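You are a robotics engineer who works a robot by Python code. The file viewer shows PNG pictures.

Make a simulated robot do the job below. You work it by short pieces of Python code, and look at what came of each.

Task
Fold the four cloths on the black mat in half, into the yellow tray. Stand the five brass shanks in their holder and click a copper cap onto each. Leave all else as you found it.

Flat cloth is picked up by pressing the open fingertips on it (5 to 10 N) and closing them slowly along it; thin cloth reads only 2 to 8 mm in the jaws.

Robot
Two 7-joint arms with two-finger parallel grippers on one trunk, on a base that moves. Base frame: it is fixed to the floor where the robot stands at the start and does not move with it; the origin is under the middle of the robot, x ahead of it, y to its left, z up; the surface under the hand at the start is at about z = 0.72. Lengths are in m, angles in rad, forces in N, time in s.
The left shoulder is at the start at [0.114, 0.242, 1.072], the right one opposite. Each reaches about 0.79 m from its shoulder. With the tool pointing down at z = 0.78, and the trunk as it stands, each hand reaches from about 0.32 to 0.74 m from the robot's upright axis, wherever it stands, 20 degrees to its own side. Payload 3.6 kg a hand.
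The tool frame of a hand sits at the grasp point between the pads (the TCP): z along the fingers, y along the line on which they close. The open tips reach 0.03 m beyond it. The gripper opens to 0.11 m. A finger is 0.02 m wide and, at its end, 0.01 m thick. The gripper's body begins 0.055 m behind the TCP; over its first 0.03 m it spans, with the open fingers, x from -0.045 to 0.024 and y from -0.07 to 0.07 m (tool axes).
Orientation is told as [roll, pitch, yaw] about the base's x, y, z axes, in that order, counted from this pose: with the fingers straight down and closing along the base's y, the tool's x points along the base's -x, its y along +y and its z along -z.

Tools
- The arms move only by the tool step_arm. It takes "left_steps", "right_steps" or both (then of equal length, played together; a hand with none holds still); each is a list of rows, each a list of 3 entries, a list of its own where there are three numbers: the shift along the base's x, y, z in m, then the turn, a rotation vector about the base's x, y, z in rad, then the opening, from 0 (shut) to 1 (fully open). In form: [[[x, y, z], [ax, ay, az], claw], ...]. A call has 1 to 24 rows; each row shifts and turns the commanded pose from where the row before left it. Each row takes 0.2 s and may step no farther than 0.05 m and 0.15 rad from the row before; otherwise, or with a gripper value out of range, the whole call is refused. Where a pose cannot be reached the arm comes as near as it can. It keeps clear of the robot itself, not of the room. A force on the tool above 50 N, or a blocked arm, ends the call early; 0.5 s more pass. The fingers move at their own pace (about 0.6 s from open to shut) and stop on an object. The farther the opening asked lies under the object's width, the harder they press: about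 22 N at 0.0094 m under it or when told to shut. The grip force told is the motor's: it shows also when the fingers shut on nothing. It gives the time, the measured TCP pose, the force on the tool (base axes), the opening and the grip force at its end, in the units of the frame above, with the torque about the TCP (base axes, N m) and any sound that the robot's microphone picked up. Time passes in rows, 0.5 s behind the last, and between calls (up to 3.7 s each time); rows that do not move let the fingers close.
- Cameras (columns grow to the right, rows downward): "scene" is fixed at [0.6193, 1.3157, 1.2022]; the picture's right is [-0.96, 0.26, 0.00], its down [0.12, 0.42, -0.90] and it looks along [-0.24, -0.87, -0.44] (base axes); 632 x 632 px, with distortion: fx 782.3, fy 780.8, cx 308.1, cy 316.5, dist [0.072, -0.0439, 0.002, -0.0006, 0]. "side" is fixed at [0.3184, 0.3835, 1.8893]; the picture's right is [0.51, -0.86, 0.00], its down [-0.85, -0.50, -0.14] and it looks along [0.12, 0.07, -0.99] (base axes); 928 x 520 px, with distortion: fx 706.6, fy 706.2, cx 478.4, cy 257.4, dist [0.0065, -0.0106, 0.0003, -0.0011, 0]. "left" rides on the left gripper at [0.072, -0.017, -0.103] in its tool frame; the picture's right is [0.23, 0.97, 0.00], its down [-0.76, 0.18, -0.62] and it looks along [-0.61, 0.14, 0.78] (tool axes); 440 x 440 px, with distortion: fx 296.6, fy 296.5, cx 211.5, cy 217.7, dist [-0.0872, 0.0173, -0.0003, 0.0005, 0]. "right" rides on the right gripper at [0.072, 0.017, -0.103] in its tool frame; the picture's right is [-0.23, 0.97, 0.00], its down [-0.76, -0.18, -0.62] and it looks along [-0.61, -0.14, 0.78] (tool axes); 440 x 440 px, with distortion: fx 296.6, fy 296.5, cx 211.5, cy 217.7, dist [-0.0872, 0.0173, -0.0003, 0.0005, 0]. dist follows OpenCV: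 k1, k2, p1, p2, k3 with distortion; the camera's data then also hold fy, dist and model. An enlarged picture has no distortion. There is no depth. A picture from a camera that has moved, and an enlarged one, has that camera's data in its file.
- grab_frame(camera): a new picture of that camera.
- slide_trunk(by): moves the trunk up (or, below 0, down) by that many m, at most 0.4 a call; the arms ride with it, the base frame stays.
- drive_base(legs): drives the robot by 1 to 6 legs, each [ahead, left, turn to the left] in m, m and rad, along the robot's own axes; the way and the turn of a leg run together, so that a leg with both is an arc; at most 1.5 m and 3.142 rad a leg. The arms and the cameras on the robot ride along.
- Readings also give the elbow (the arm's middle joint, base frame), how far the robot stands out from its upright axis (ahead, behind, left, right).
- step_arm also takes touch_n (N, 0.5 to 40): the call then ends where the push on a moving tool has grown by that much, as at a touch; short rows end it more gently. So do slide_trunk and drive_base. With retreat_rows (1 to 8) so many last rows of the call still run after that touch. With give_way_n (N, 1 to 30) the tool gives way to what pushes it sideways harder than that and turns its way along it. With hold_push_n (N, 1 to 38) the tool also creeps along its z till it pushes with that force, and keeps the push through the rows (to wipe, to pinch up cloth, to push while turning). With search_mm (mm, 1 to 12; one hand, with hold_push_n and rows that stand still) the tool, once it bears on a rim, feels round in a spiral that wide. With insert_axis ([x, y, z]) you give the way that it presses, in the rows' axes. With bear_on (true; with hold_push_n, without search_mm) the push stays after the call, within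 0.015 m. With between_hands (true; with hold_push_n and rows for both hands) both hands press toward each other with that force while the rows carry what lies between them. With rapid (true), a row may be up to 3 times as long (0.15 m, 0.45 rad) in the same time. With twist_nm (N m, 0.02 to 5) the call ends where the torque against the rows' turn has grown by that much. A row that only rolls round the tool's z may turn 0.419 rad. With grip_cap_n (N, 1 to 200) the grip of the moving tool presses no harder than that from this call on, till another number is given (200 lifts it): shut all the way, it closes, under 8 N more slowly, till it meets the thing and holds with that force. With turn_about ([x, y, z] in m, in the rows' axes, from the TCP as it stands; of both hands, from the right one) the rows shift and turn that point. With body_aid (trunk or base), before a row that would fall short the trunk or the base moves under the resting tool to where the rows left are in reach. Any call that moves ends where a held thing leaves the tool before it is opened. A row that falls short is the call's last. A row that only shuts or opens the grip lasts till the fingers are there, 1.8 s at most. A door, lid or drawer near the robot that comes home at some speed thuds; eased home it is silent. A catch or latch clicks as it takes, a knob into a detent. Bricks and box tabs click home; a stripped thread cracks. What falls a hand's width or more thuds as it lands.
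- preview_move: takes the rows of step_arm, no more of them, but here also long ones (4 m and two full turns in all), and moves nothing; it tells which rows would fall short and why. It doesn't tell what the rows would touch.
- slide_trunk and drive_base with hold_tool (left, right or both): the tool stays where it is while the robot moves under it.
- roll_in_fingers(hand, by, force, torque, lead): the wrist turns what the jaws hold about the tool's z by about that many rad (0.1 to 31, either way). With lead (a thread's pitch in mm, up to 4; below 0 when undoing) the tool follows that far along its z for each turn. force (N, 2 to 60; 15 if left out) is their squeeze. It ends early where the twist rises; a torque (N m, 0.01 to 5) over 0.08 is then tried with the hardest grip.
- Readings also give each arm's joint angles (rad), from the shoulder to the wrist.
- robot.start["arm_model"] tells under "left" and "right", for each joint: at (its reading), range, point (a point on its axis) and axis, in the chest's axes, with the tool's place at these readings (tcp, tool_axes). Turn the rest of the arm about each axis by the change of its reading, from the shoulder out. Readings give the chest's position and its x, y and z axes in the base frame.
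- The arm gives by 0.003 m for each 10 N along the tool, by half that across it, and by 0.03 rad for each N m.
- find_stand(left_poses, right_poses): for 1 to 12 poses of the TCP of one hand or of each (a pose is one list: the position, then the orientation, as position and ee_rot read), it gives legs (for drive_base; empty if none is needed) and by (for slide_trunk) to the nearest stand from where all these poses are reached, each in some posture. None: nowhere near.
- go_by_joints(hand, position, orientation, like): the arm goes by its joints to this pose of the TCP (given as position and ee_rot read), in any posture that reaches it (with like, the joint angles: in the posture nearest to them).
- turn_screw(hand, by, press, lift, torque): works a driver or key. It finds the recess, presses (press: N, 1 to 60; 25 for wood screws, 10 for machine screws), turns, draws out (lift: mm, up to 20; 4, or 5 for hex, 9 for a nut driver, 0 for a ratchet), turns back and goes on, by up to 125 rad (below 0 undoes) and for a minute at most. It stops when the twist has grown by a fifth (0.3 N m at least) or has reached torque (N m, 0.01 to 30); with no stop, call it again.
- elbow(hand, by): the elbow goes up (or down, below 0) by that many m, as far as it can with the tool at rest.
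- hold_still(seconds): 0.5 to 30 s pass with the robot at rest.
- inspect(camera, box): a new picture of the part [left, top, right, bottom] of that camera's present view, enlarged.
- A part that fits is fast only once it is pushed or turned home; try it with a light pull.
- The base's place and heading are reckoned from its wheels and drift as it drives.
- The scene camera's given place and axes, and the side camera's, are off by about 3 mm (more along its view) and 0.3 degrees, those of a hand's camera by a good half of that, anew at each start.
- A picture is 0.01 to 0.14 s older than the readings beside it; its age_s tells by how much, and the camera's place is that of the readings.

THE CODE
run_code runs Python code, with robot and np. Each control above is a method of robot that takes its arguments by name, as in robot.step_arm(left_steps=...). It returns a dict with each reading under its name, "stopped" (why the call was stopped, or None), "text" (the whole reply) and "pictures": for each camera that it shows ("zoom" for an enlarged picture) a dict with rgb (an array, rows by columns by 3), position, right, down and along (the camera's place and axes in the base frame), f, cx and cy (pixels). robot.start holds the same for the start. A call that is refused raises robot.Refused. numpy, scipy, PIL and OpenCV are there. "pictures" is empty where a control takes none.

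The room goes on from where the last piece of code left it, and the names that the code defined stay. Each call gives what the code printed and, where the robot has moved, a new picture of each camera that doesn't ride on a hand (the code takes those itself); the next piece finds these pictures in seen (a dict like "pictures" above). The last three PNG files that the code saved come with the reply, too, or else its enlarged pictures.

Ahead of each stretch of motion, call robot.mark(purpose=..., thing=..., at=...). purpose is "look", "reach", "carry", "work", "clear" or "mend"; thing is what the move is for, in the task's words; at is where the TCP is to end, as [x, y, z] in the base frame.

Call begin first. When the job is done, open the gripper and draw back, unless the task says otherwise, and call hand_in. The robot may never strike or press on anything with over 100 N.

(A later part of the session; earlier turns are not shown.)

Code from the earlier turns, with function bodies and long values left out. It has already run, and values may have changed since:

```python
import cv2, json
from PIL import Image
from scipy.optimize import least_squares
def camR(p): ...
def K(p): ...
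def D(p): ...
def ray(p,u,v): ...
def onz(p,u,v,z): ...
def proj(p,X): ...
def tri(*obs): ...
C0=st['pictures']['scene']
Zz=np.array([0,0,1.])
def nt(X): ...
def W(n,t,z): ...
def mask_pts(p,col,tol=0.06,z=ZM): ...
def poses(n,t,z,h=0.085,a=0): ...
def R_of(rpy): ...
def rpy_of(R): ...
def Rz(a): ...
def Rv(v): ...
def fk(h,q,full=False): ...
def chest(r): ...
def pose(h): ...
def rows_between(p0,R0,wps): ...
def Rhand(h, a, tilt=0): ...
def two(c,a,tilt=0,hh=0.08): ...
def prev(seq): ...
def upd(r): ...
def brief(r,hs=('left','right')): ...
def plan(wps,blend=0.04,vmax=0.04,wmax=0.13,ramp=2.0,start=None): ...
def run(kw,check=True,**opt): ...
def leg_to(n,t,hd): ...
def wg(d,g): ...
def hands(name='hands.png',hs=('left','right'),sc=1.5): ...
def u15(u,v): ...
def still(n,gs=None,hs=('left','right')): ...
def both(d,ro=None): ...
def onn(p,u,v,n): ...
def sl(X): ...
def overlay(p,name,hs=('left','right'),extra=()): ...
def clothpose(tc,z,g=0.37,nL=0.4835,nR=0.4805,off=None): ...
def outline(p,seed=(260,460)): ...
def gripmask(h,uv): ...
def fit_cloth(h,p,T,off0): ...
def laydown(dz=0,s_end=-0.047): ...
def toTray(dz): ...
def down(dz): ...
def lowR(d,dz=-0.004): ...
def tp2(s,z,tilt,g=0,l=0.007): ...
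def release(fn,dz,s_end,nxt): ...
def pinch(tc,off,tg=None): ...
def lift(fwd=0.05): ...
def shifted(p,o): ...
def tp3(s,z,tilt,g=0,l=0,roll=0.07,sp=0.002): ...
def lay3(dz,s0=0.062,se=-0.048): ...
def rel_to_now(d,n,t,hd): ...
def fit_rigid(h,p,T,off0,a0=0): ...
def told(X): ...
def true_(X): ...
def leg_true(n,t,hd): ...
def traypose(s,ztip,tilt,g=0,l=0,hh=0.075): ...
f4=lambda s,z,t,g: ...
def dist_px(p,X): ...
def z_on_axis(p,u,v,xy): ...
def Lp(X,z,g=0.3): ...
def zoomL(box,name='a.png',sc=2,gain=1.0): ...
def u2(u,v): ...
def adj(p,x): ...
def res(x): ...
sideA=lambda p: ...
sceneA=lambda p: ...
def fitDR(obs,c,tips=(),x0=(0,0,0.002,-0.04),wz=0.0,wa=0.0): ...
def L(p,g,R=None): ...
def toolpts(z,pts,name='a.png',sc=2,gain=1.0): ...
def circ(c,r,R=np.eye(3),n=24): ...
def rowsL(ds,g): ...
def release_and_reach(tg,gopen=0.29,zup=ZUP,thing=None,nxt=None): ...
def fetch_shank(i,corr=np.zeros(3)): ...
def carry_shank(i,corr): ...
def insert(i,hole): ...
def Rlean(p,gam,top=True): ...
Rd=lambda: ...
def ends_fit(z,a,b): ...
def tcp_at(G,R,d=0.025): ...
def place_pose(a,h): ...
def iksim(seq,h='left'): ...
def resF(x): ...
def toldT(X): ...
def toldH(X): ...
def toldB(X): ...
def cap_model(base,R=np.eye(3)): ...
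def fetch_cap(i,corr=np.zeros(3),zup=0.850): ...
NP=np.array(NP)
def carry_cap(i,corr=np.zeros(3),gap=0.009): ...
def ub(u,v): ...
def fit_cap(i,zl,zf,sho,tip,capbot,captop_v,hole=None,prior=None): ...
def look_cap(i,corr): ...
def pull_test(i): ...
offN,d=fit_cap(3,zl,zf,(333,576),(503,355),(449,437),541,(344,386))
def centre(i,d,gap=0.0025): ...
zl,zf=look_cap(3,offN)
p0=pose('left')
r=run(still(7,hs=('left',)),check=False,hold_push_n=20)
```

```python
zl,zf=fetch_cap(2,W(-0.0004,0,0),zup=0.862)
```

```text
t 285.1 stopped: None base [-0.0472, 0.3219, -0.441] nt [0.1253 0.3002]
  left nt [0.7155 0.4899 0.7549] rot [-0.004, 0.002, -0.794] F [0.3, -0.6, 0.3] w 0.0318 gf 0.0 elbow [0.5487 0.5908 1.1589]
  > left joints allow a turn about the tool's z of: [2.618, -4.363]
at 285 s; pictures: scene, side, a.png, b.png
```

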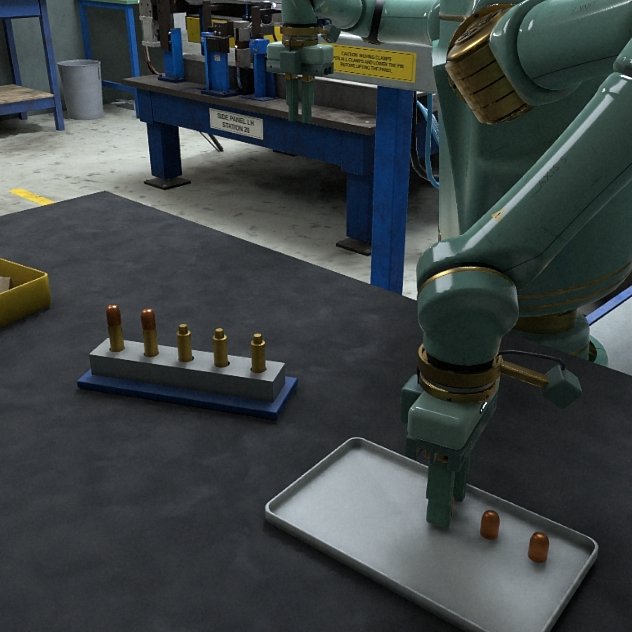

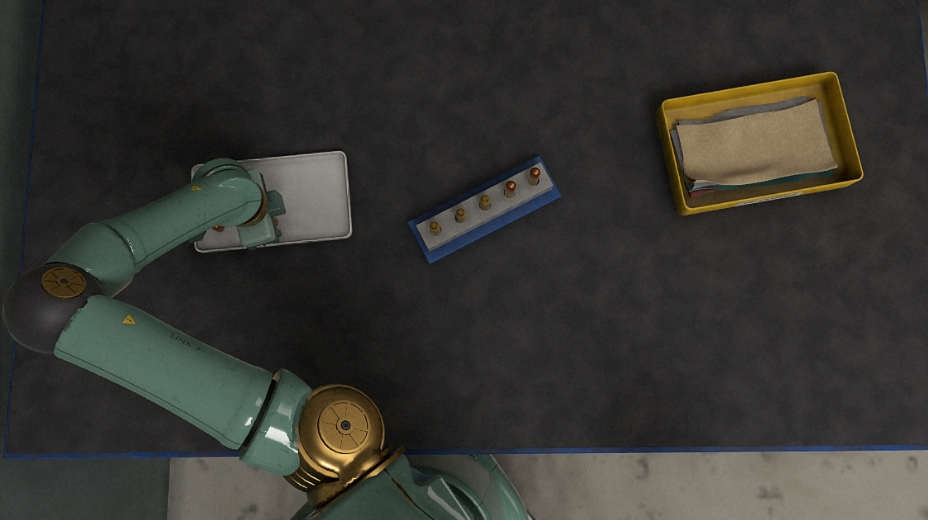

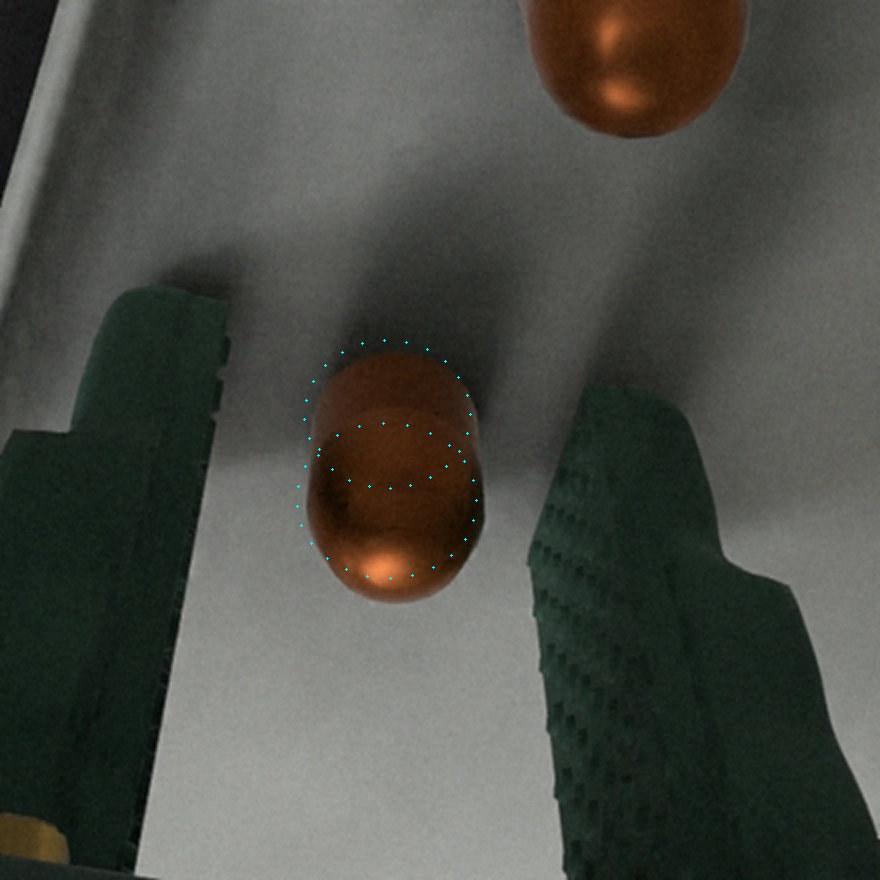

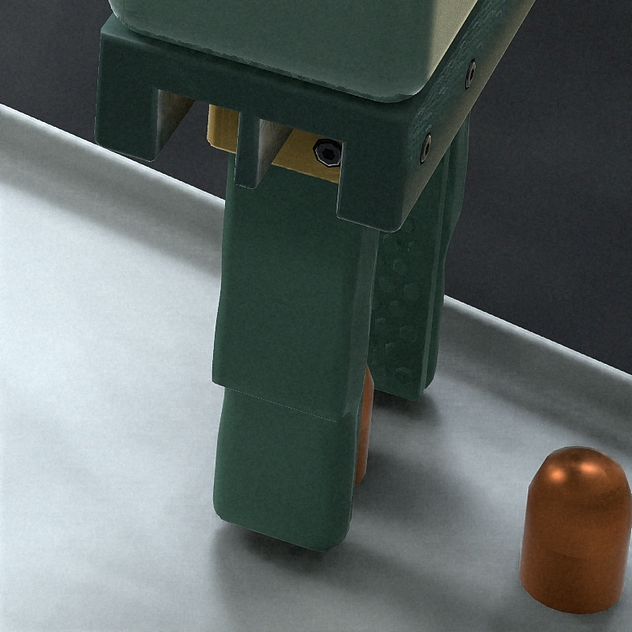

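```python
zl,zf=carry_cap(2,W(0.001,-0.001,0),gap=0.008)
```

```text
t 285.7 stopped: None base [-0.0472, 0.3219, -0.441] nt [0.1253 0.3002]
  left nt [0.7165 0.4904 0.7547] rot [-0.004, 0.002, -0.794] F [0.0, -0.1, 0.2] w 0.0152 gf 21.5 elbow [0.5492 0.5917 1.1581]
  > left joints allow a turn about the tool's z of: [2.618, -4.363]
t 289.2 stopped: None base [-0.0472, 0.3219, -0.441] nt [0.1253 0.3002]
  left nt [0.7215 0.1386 0.8432] rot [0.002, 0.0, -0.794] F [0.5, -0.7, 0.0] w 0.0148 gf 21.9 elbow [0.6836 0.4233 0.993 ]
  > left joints allow a turn about the tool's z of: [4.363, -2.094]
at 289 s; pictures: scene, side, a.png, b.png
```

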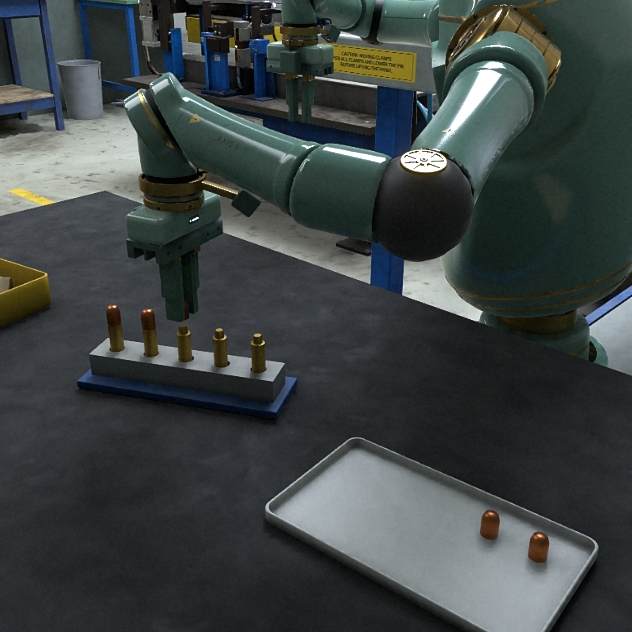

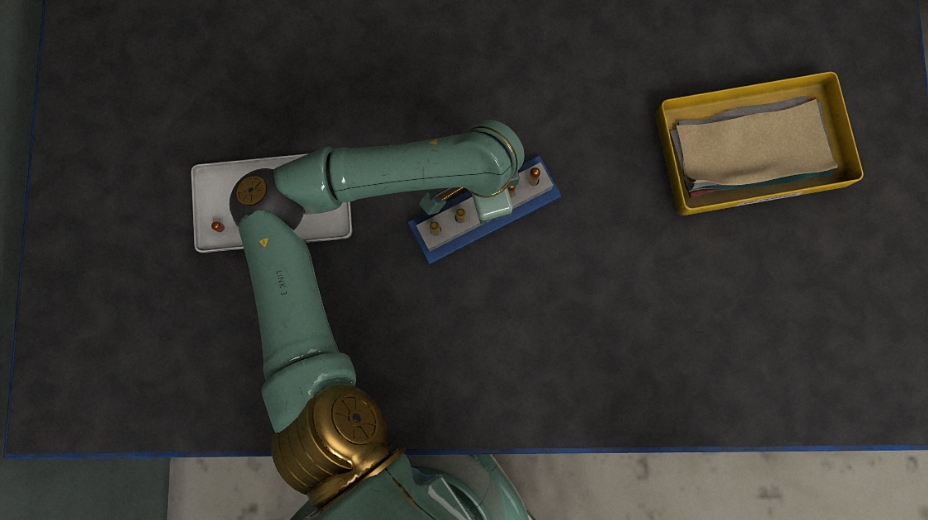

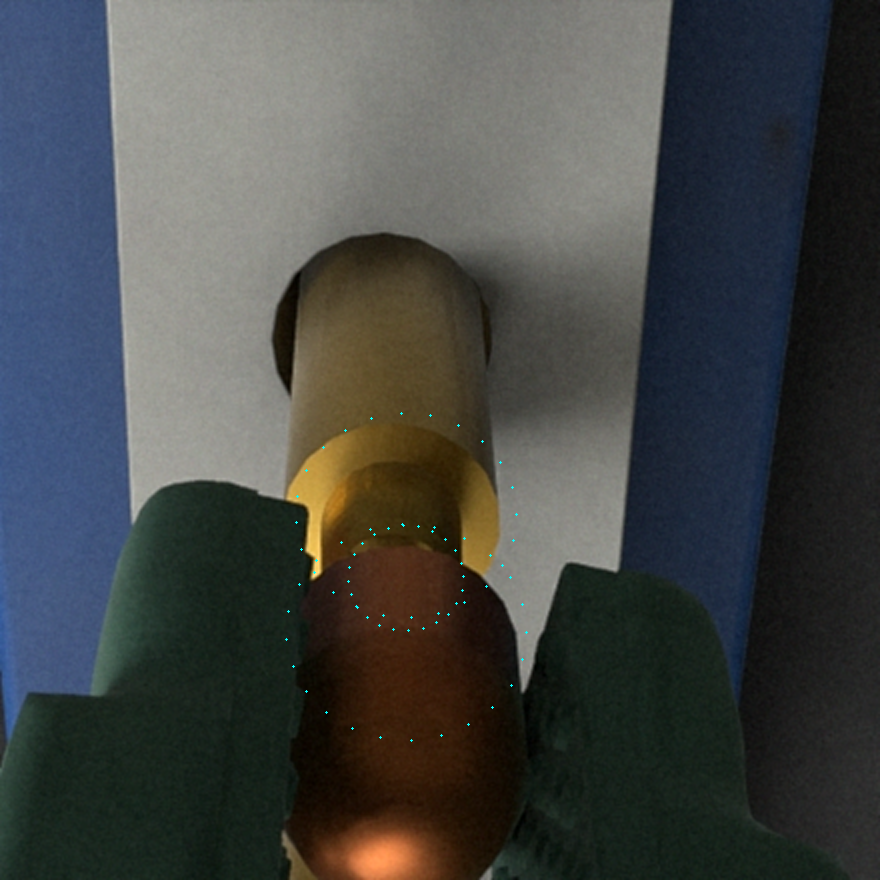

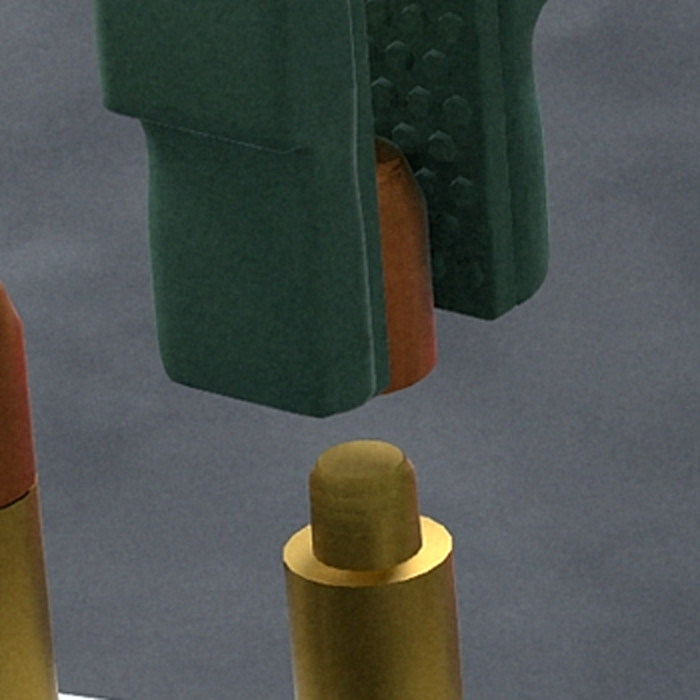

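```python
offN,d=fit_cap(2,zl,zf,(392,525),(495,320),(437,395),545,(382,335))
```

```text
off nt [ 0.0006 -0.0025 -0.0015] cap in tool [-0.0007  0.0329] res [ 0.7 -0.2 -1.   0.3 -0.1  0.1  0.5  0.2  0.4]
cap to nipple nt [-0.0007 -0.0007 -0.0111]
at 289 s; pictures: none, as the robot has not moved
```

```python
centre(2,d,gap=0.003);zl,zf=look_cap(2,offN)
```

```text
t 290.1 stopped: None base [-0.0472, 0.3219, -0.441] nt [0.1253 0.3002]
  left nt [0.7202 0.1382 0.8349] rot [0.002, 0.0, -0.794] F [0.0, -0.9, 0.0] w 0.0148 gf 21.9 elbow [0.6828 0.4238 0.9899]
  > left joints allow a turn about the tool's z of: [4.363, -2.094]
at 290 s; pictures: scene, side, a.png, b.png
```

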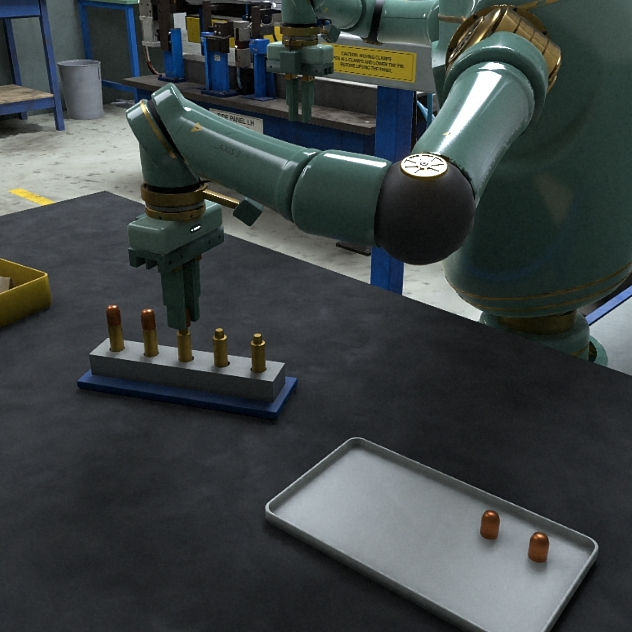

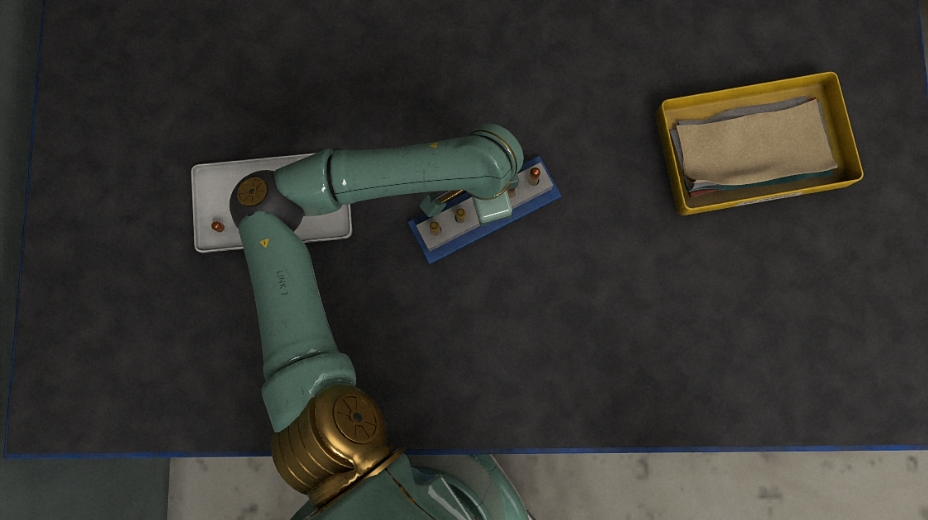

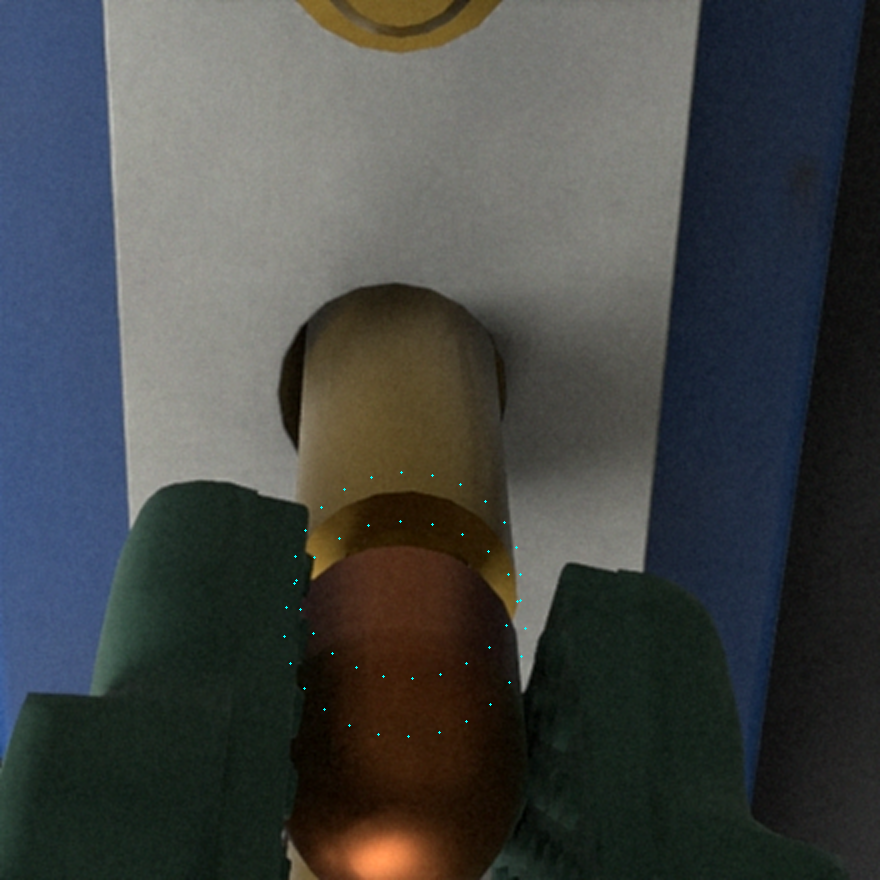

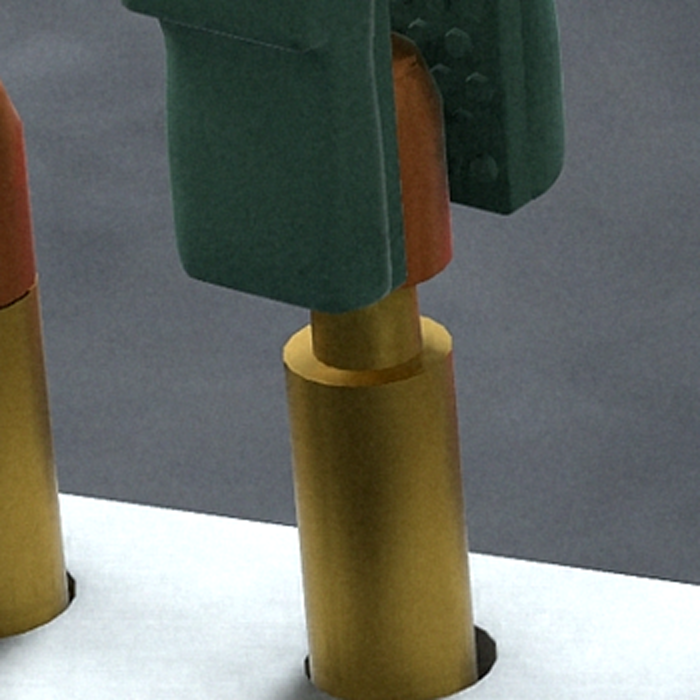

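```python
def seat_cap(i,minsink=0.005):
    p0=pose('left')[0]
    robot.mark(purpose='work',thing='copper cap',at=[float(x) for x in (p0+np.array([0,0,-0.010]))])
    r=run(rowsL([[0,0,-0.002]]*8,0),touch_n=5);brief(r,['left'])
    s=p0[2]-pose('left')[0][2];print('sank',s)
    if s<minsink: return
    r=run(still(7,hs=('left',)),check=False,hold_push_n=20);brief(r,['left'])
    if 'snap' in r['text'] or 'click' in r['text']: pull_test(i)
seat_cap(2)
```

```text
t 292.0 stopped: stopped in row 7 (left hand): the force on the tool changed by as much as was asked; the commanded pose now lies on the row's line, as far along as the tool got base [-0.0472, 0.3219, -0.441] nt [0.1253 0.3002]
  left nt [0.7208 0.1377 0.8269] rot [0.002, -0.002, -0.794] F [0.3, -0.4, 2.0] w 0.0148 gf 21.9 elbow [0.6824 0.4229 0.9869]
  > left joints allow a turn about the tool's z of: [4.363, -2.094]
  > stopped in row 7 (left hand): the force on the tool changed by as much as was asked; the commanded pose now lies on the row's line, as far along as the tool got
sank 0.008000000000000007
t 293.6 stopped: None base [-0.0472, 0.3219, -0.441] nt [0.1253 0.3002]
  left nt [0.7208 0.1375 0.8233] rot [0.003, -0.005, -0.792] F [-0.3, -0.5, 17.5] w 0.0148 gf 21.6 elbow [0.6815 0.4235 0.9849]
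  > left joints allow a turn about the tool's z of: [4.189, -2.094]
  > heard: snap
t 294.5 stopped: None base [-0.0472, 0.3219, -0.441] nt [0.1253 0.3002]
  left nt [0.7206 0.1378 0.8246] rot [0.002, 0.0, -0.794] F [0.7, -0.7, -1.4] w 0.0148 gf 22.3 elbow [0.6816 0.4235 0.9861]
  > left joints allow a turn about the tool's z of: [4.363, -2.094]
rose 0.0012999999999999678
at 294 s; pictures: scene, side, c.png
```

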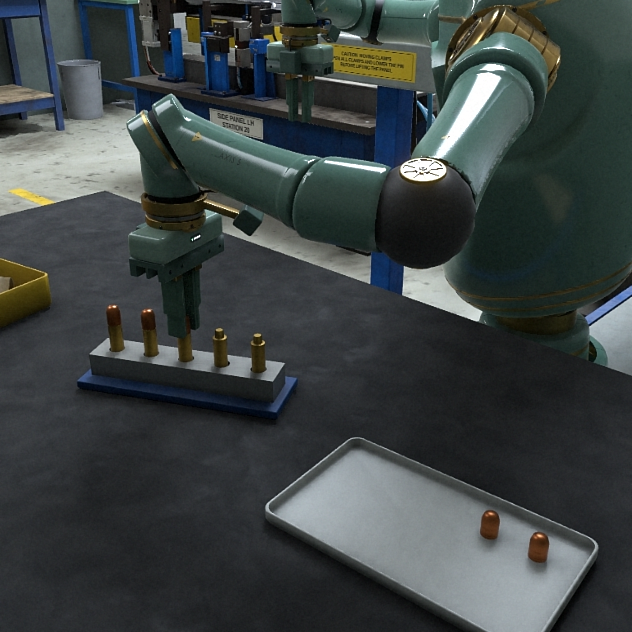

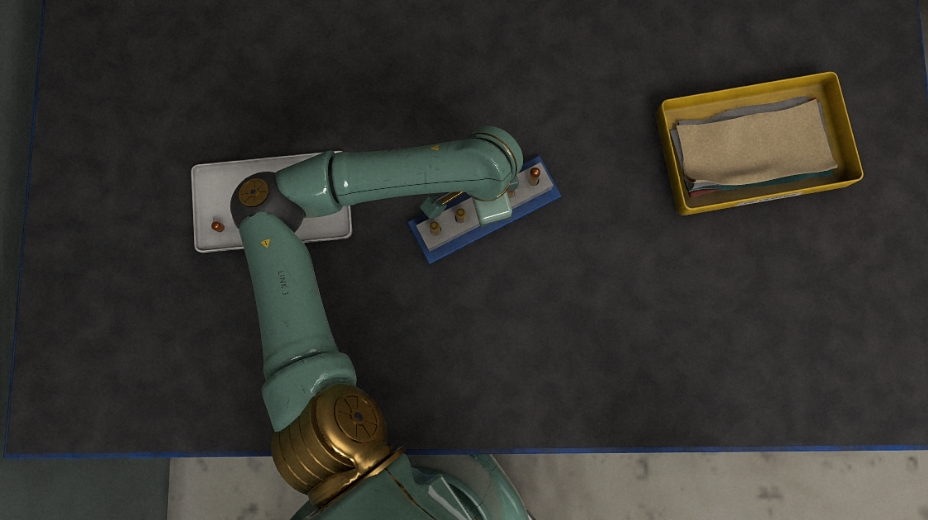

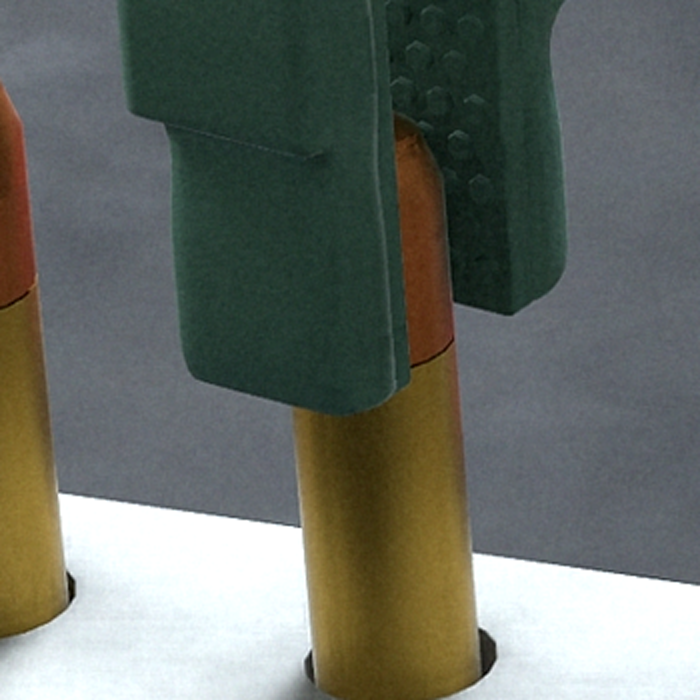

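```python
zl,zf=fetch_cap(1,W(-0.0008,0.0003,0),zup=0.862)
```

```text
t 298.5 stopped: None base [-0.0472, 0.3219, -0.441] nt [0.1253 0.3002]
  left nt [0.7128 0.5363 0.7549] rot [0.002, 0.0, -0.796] F [0.0, -0.6, -0.1] w 0.0318 gf 0.1 elbow [0.5119 0.6152 1.139 ]
  > left joints allow a turn about the tool's z of: [2.618, -4.363]
at 298 s; pictures: scene, side, a.png, b.png
```

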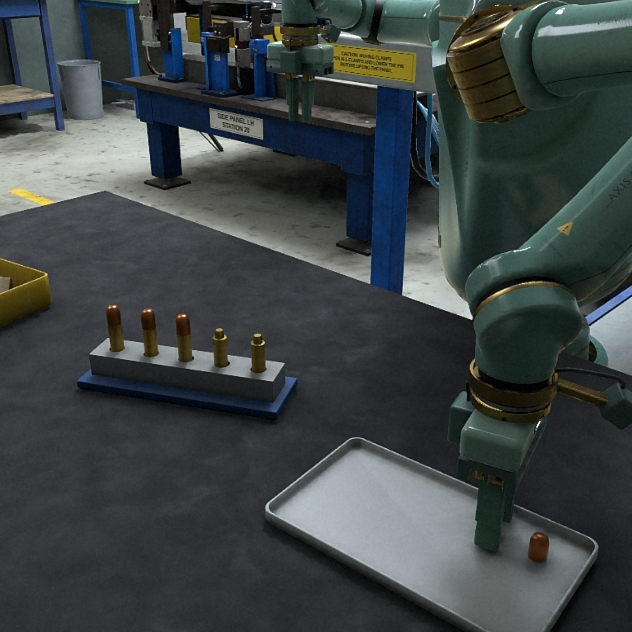

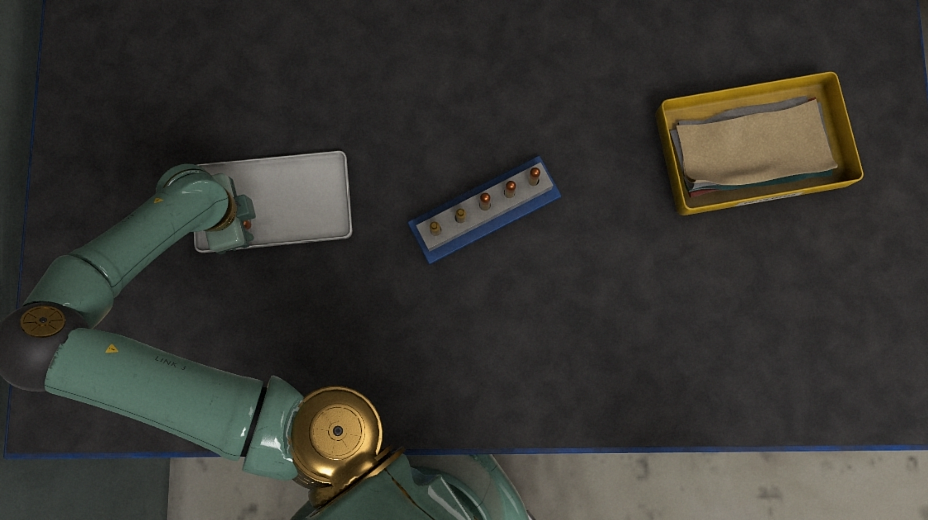

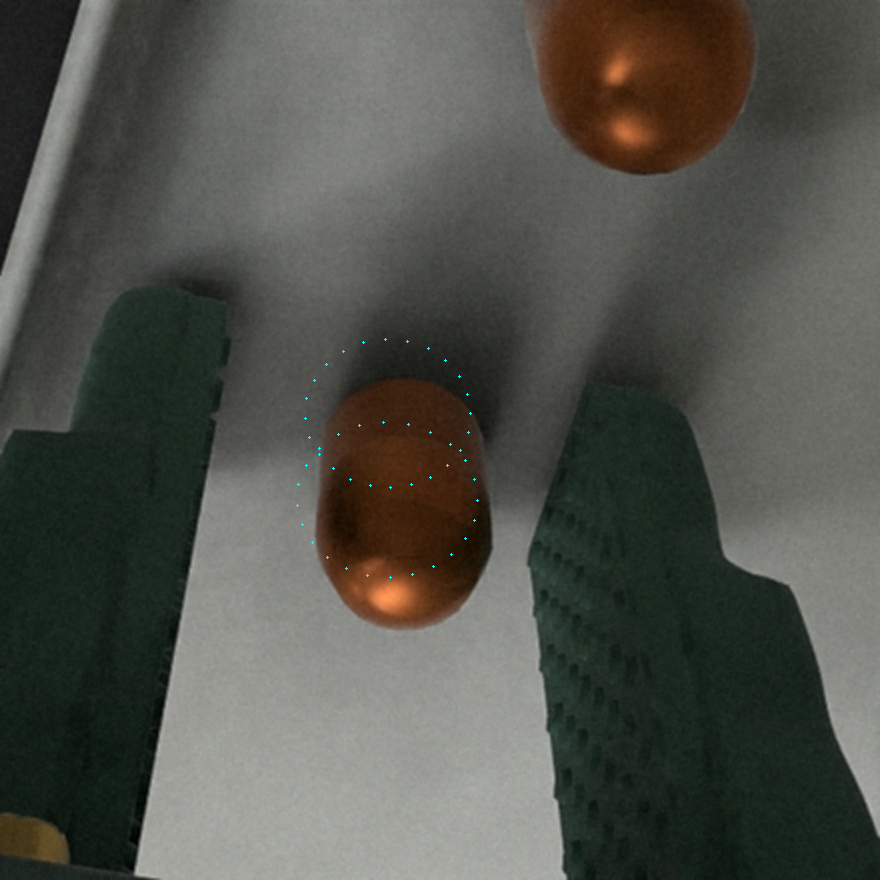

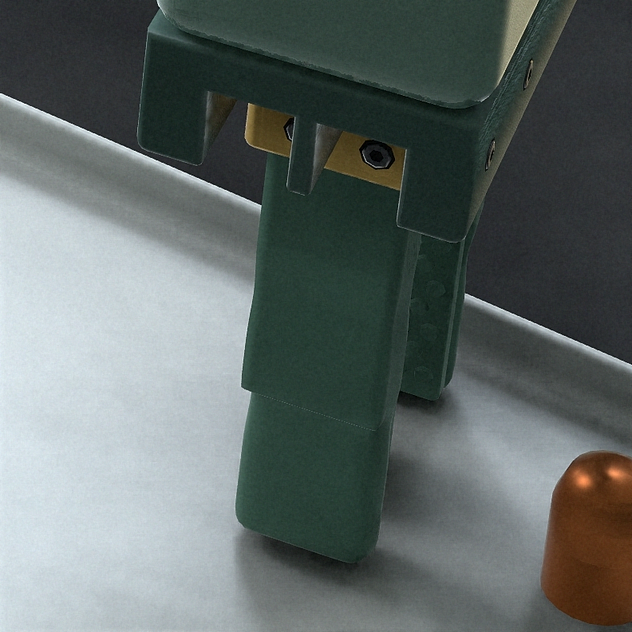

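```python
P,R=pose('left')
def cap_off(z,top_v,left_u,right_u,zt=0.0335):
    P,R=pose('left')
    def res(x):
        cb=P+R@[x[0],x[1],zt]
        uv=proj(z,circ(cb,0.008,R,72));uv2=proj(z,circ(cb-R[:,2]*0.013,0.008,R,72))
        return [uv[:,1].min()-u2(0,top_v)[1],(uv2[:,0].min()+uv2[:,0].max())/2-u2((left_u+right_u)/2,0)[0]]
    x=least_squares(res,[0,0]).x;dd=R@[x[0],x[1],0];print('tool',x,'nt',nt(dd));return dd
dd=cap_off(zl,378,316,493)
cap_off(zl,351,307,485)
```

```text
tool [-0.003   0.0023] nt [ 0.003  -0.0024  0.    ]
tool [-0.0005  0.001 ] nt [ 0.0011 -0.0003  0.    ]
at 298 s; pictures: none, as the robot has not moved
```

```python
def carry_cap2(i,pre,corr=np.zeros(3),gap=0.009):
    r=run(dict(left_steps=[[[float(x) for x in pre],[0,0,0],0.29],[[0,0,0],[0,0,0],0.0]]),check=False);brief(r,['left'])
    assert 0.013<r['left_width']<0.017 and r['left_grasp_force']>15
    hh=toldH(NP[i])+corr+(0.0335+gap)*Zz
    robot.mark(purpose='carry',thing='copper cap',at=list(hh-(gap+0.0095)*Zz))
    p0=pose('left')[0];zc=0.858
    mid=p0+(hh-p0)*0.3;mid[2]=zc
    r=run(plan([L([*p0[:2],0.80],0),L(mid,0),L([*hh[:2],zc],0),L(hh,0)],vmax=0.032,blend=[0.025,0.04,0.008],ramp=2.5));brief(r,['left'])
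    z=zoomL([160,85,270,195],None);P,R=pose('left')
    toolpts(z,circ(P+R@[0,0,0.0335],0.008,R)+circ(toldH(NP[i])+corr,0.004)+circ(toldH(NP[i])+corr-0.0095*Zz,0.008),'a.png',gain=1.3)
    u,v=proj(sceneA(C0),NP[i])[0]
    zf=robot.inspect(camera='scene',box=[int(u-52),int(v-62),int(u+52),int(v+42)])['pictures']['zoom'];Image.fromarray(cv2.resize(np.clip(zf['rgb']*1.6,0,255).astype(np.uint8)[150:500,140:490],None,fx=2,fy=2,interpolation=cv2.INTER_CUBIC)).save('b.png')
    return z,zf
print(rowsL([[0,0,0.001]],0.29))
zl,zf=carry_cap2(1,W(0.0024,-0.0022,0),W(0.0002,-0.0025,-0.001),gap=0.008)
```

```text
{'left_steps': [[[0.0, 0.0, 0.001], [0, 0, 0], 0.29]]}
t 299.3 stopped: None base [-0.0472, 0.3219, -0.441] nt [0.1253 0.3002]
  left nt [0.7157 0.5333 0.7545] rot [0.002, 0.0, -0.796] F [0.3, -0.6, -0.1] w 0.0148 gf 21.7 elbow [0.516  0.6139 1.1379]
  > left joints allow a turn about the tool's z of: [2.618, -4.363]
t 302.9 stopped: None base [-0.0472, 0.3219, -0.441] nt [0.1253 0.3002]
  left nt [0.7014 0.1774 0.8415] rot [0.0, 0.002, -0.794] F [0.3, -0.5, -0.5] w 0.0148 gf 21.8 elbow [0.6762 0.4651 1.041 ]
  > left joints allow a turn about the tool's z of: [4.363, -2.094]
at 303 s; pictures: scene, side, a.png, b.png
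```

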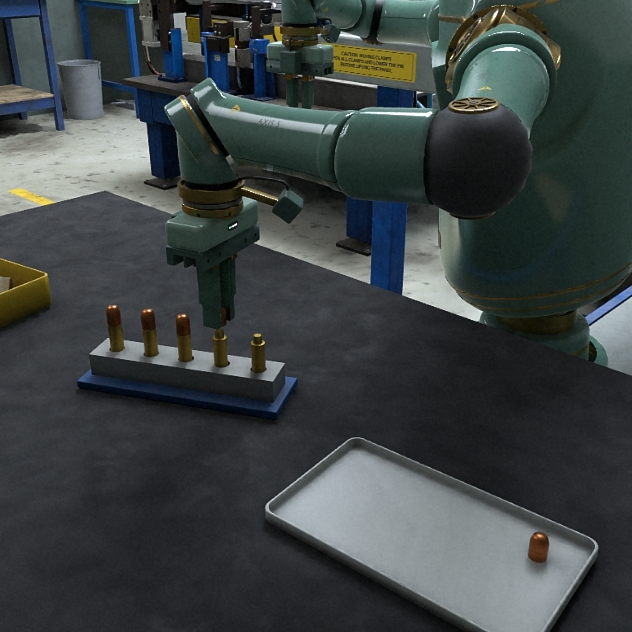

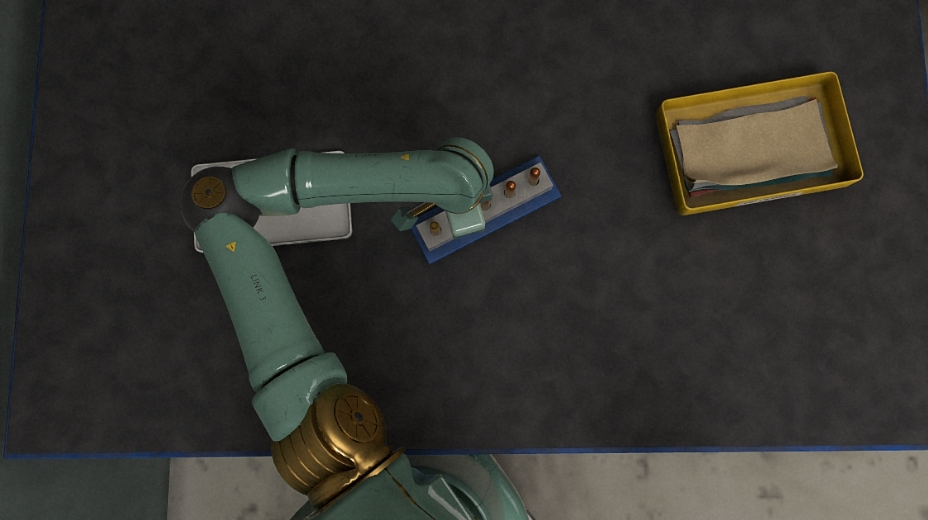

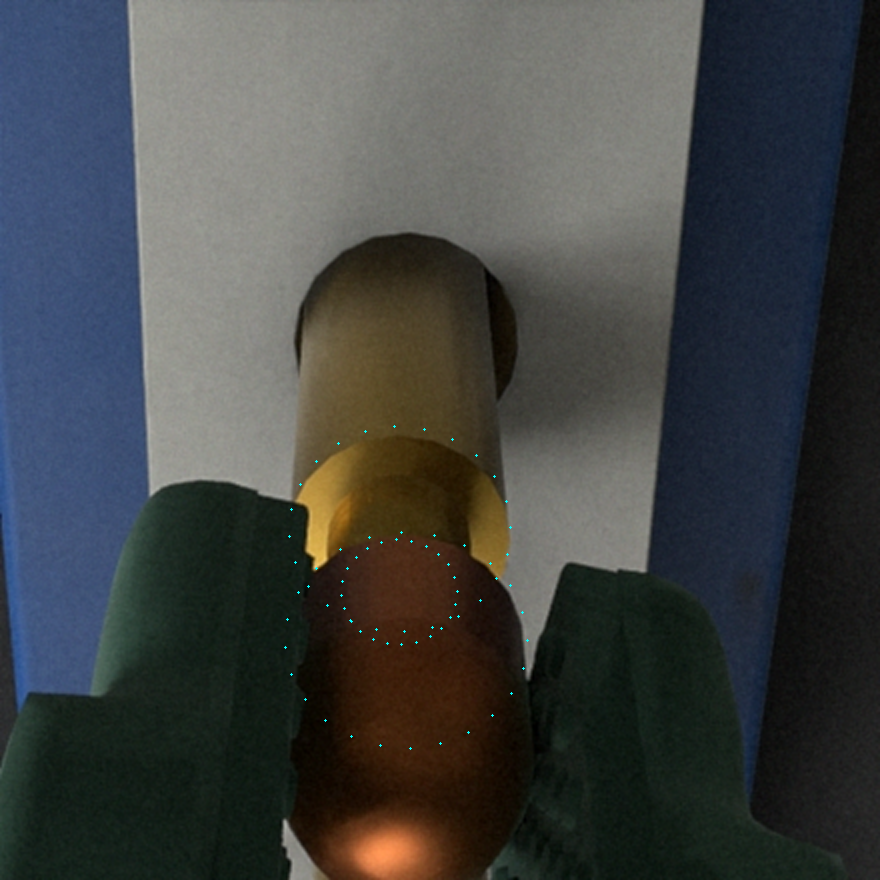

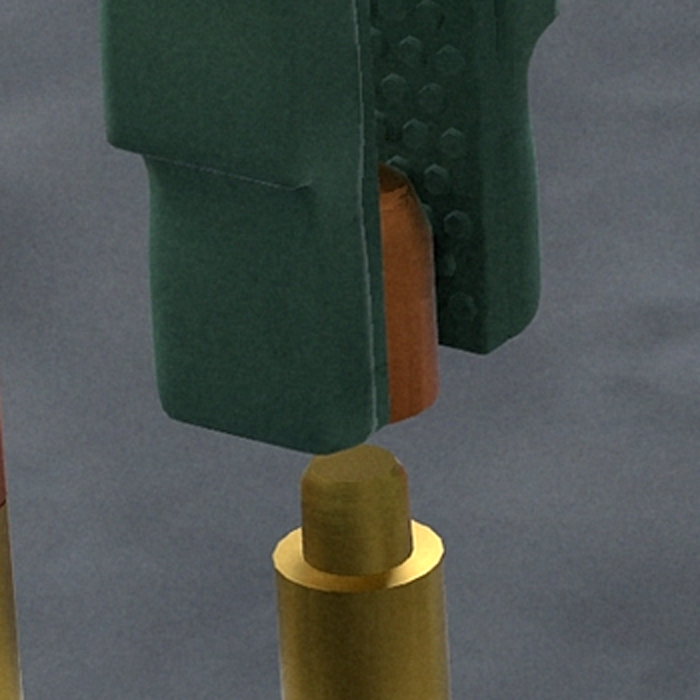

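```python
offN,d=fit_cap(1,zl,zf,(401,538),(487,354),(438,424),535,(406,336))
if np.linalg.norm(d[:2])<0.003:
    centre(1,d,gap=0.003);zl,zf=look_cap(1,offN)
```

```text
off nt [ 0.0001 -0.0022  0.0005] cap in tool [0.0005 0.032 ] res [ 0.7 -0.2 -1.   0.2 -0.3 -0.   0.6  0.3  0.5]
cap to nipple nt [-0.0002 -0.0008 -0.0081]
t 303.6 stopped: None base [-0.0472, 0.3219, -0.441] nt [0.1253 0.3002]
  left nt [0.7013 0.1756 0.8359] rot [0.0, 0.002, -0.794] F [0.4, -0.5, -0.4] w 0.0148 gf 21.7 elbow [0.6765 0.4637 1.038 ]
  > left joints allow a turn about the tool's z of: [4.363, -2.094]
at 304 s; pictures: scene, side, a.png, b.png
```

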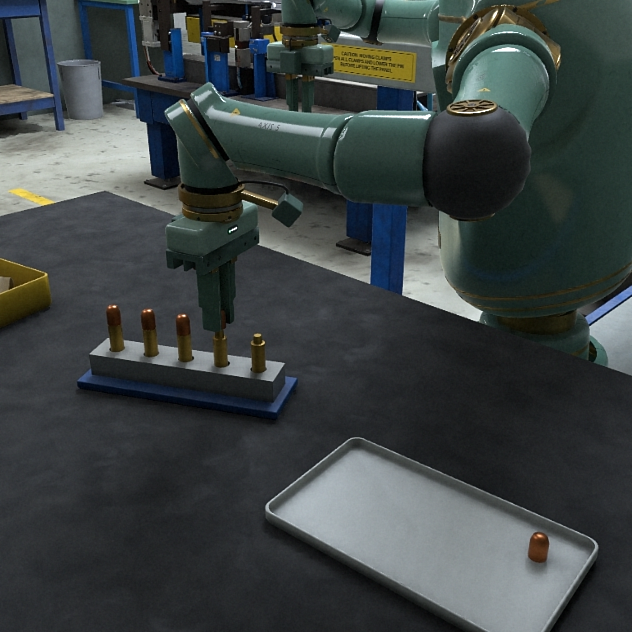

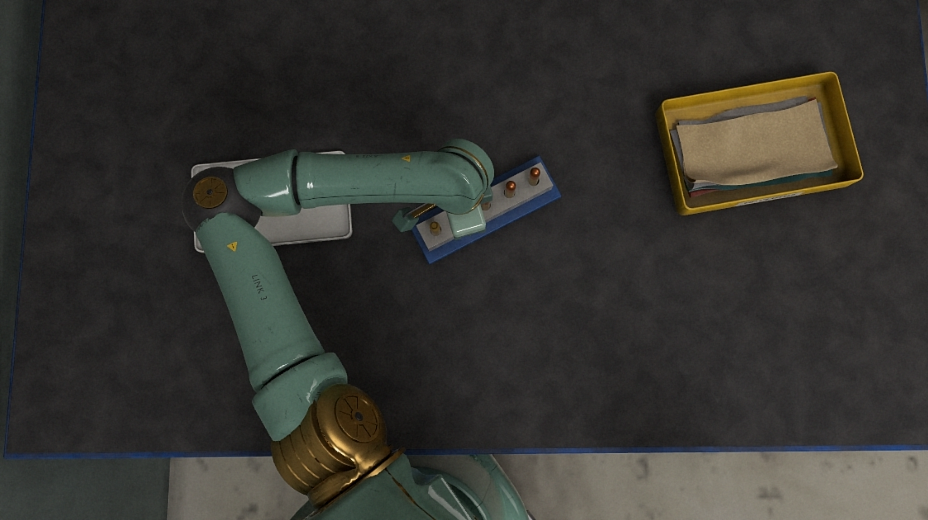

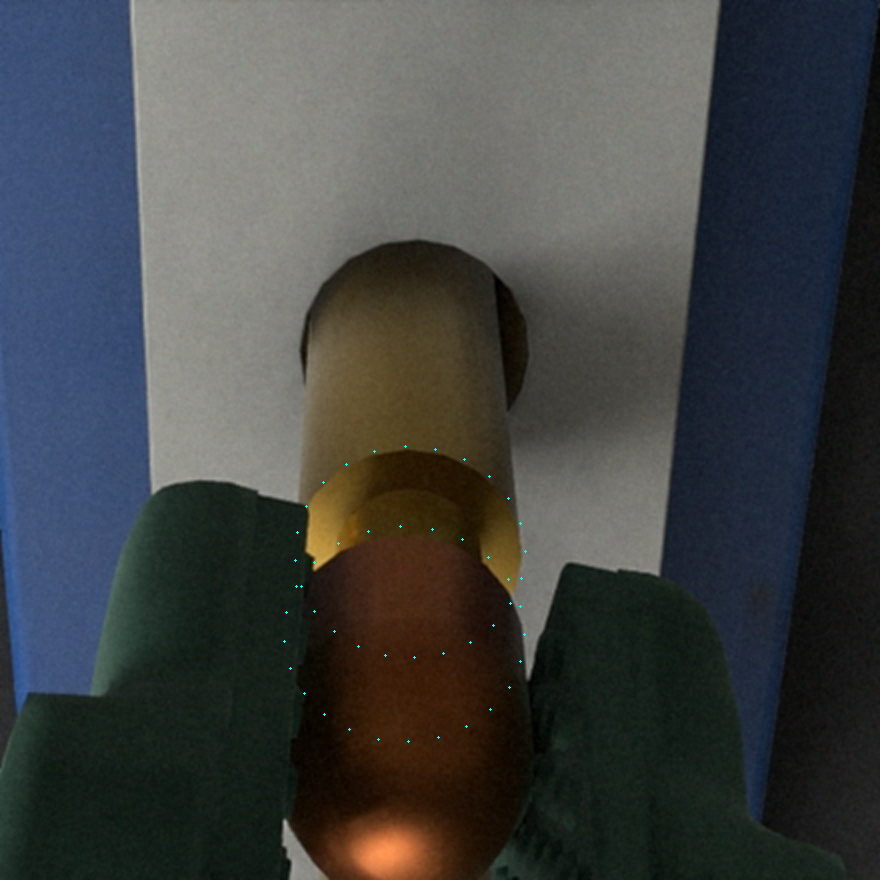

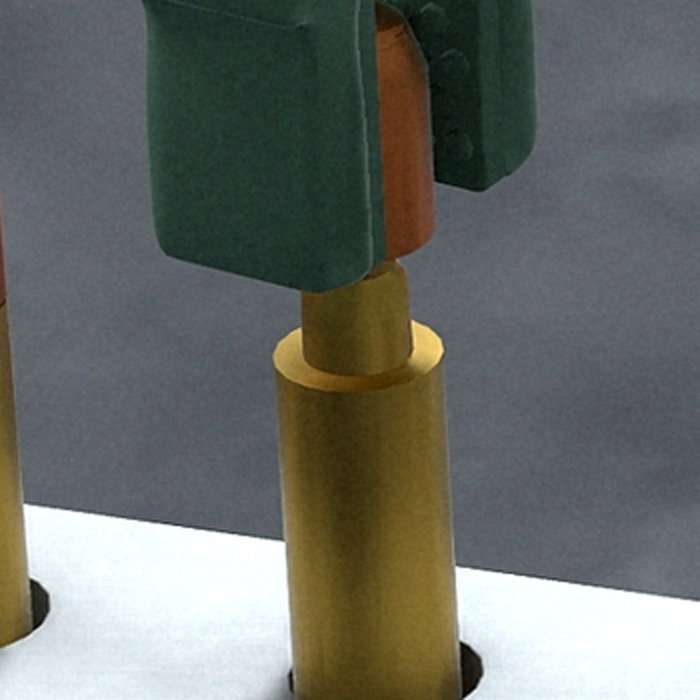

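```python
seat_cap(1,minsink=0.007)
```

```text
t 305.5 stopped: stopped in row 7 (left hand): the force on the tool changed by as much as was asked; the commanded pose now lies on the row's line, as far along as the tool got base [-0.0472, 0.3219, -0.441] nt [0.1253 0.3002]
  left nt [0.7011 0.1759 0.826 ] rot [0.001, 0.002, -0.793] F [0.4, 0.0, 1.8] w 0.0148 gf 21.8 elbow [0.6765 0.4637 1.0351]
  > left joints allow a turn about the tool's z of: [4.363, -2.094]
  > stopped in row 7 (left hand): the force on the tool changed by as much as was asked; the commanded pose now lies on the row's line, as far along as the tool got
sank 0.00990000000000002
t 307.3 stopped: None base [-0.0472, 0.3219, -0.441] nt [0.1253 0.3002]
  left nt [0.7008 0.1759 0.8223] rot [0.004, -0.004, -0.794] F [-0.1, -0.2, 17.2] w 0.0148 gf 21.8 elbow [0.6757 0.4644 1.0339]
  > left joints allow a turn about the tool's z of: [3.84, -2.094]
  > heard: snap
t 308.0 stopped: None base [-0.0472, 0.3219, -0.441] nt [0.1253 0.3002]
  left nt [0.7012 0.1764 0.8243] rot [0.0, 0.001, -0.793] F [0.2, -0.4, -1.6] w 0.0148 gf 21.8 elbow [0.6764 0.4639 1.0351]
  > left joints allow a turn about the tool's z of: [4.363, -2.094]
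rose 0.0020000000000000018
at 308 s; pictures: scene, side, c.png
```

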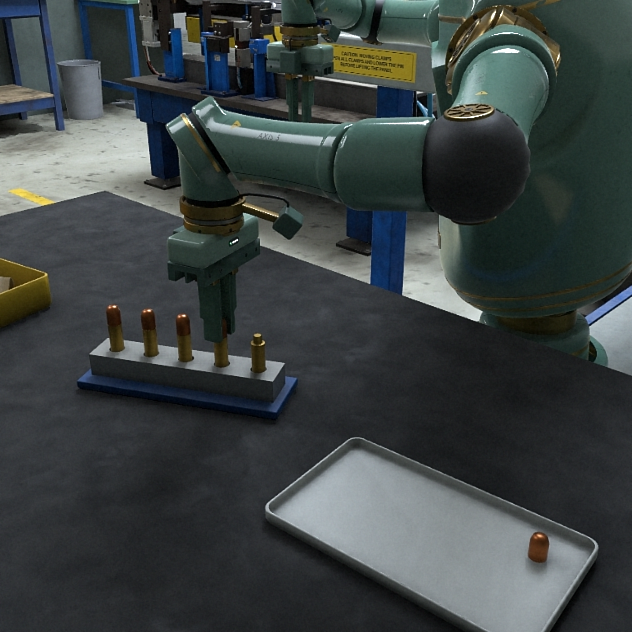

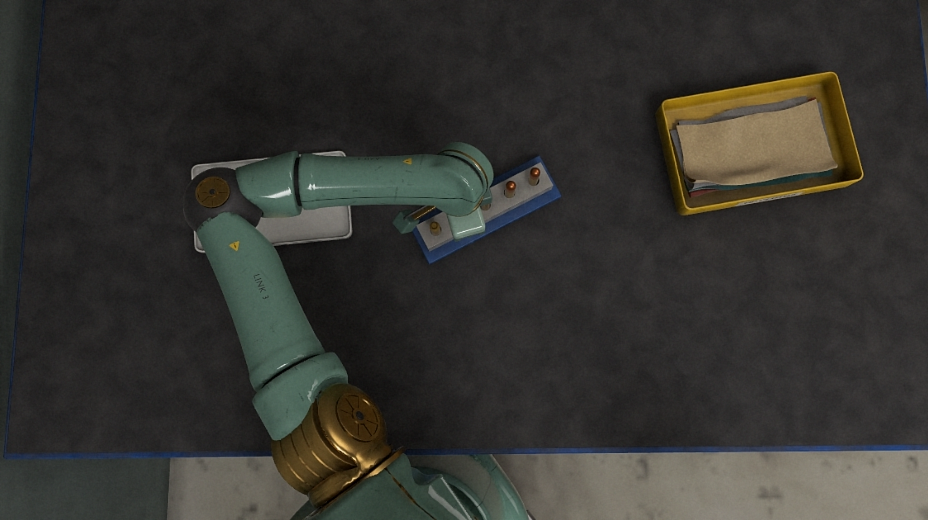

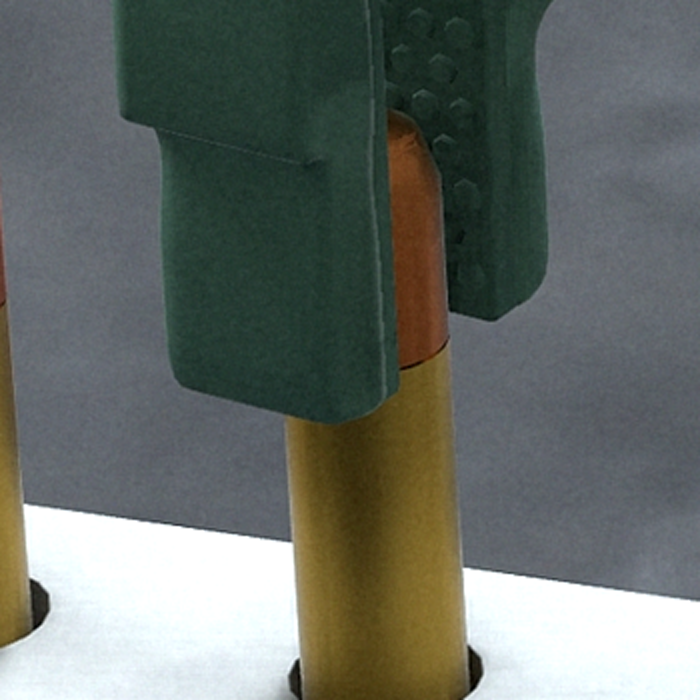

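```python
zl,zf=fetch_cap(0,W(0.0018,-0.002,0),zup=0.862)
```

```text
t 311.9 stopped: None base [-0.0472, 0.3219, -0.441] nt [0.1253 0.3002]
  left nt [0.7137 0.5773 0.7535] rot [-0.002, -0.002, -0.789] F [0.0, -0.5, 0.1] w 0.0318 gf 0.0 elbow [0.4891 0.6276 1.1198]
  > left joints allow a turn about the tool's z of: [2.443, -4.538]
at 312 s; pictures: scene, side, a.png, b.png
```

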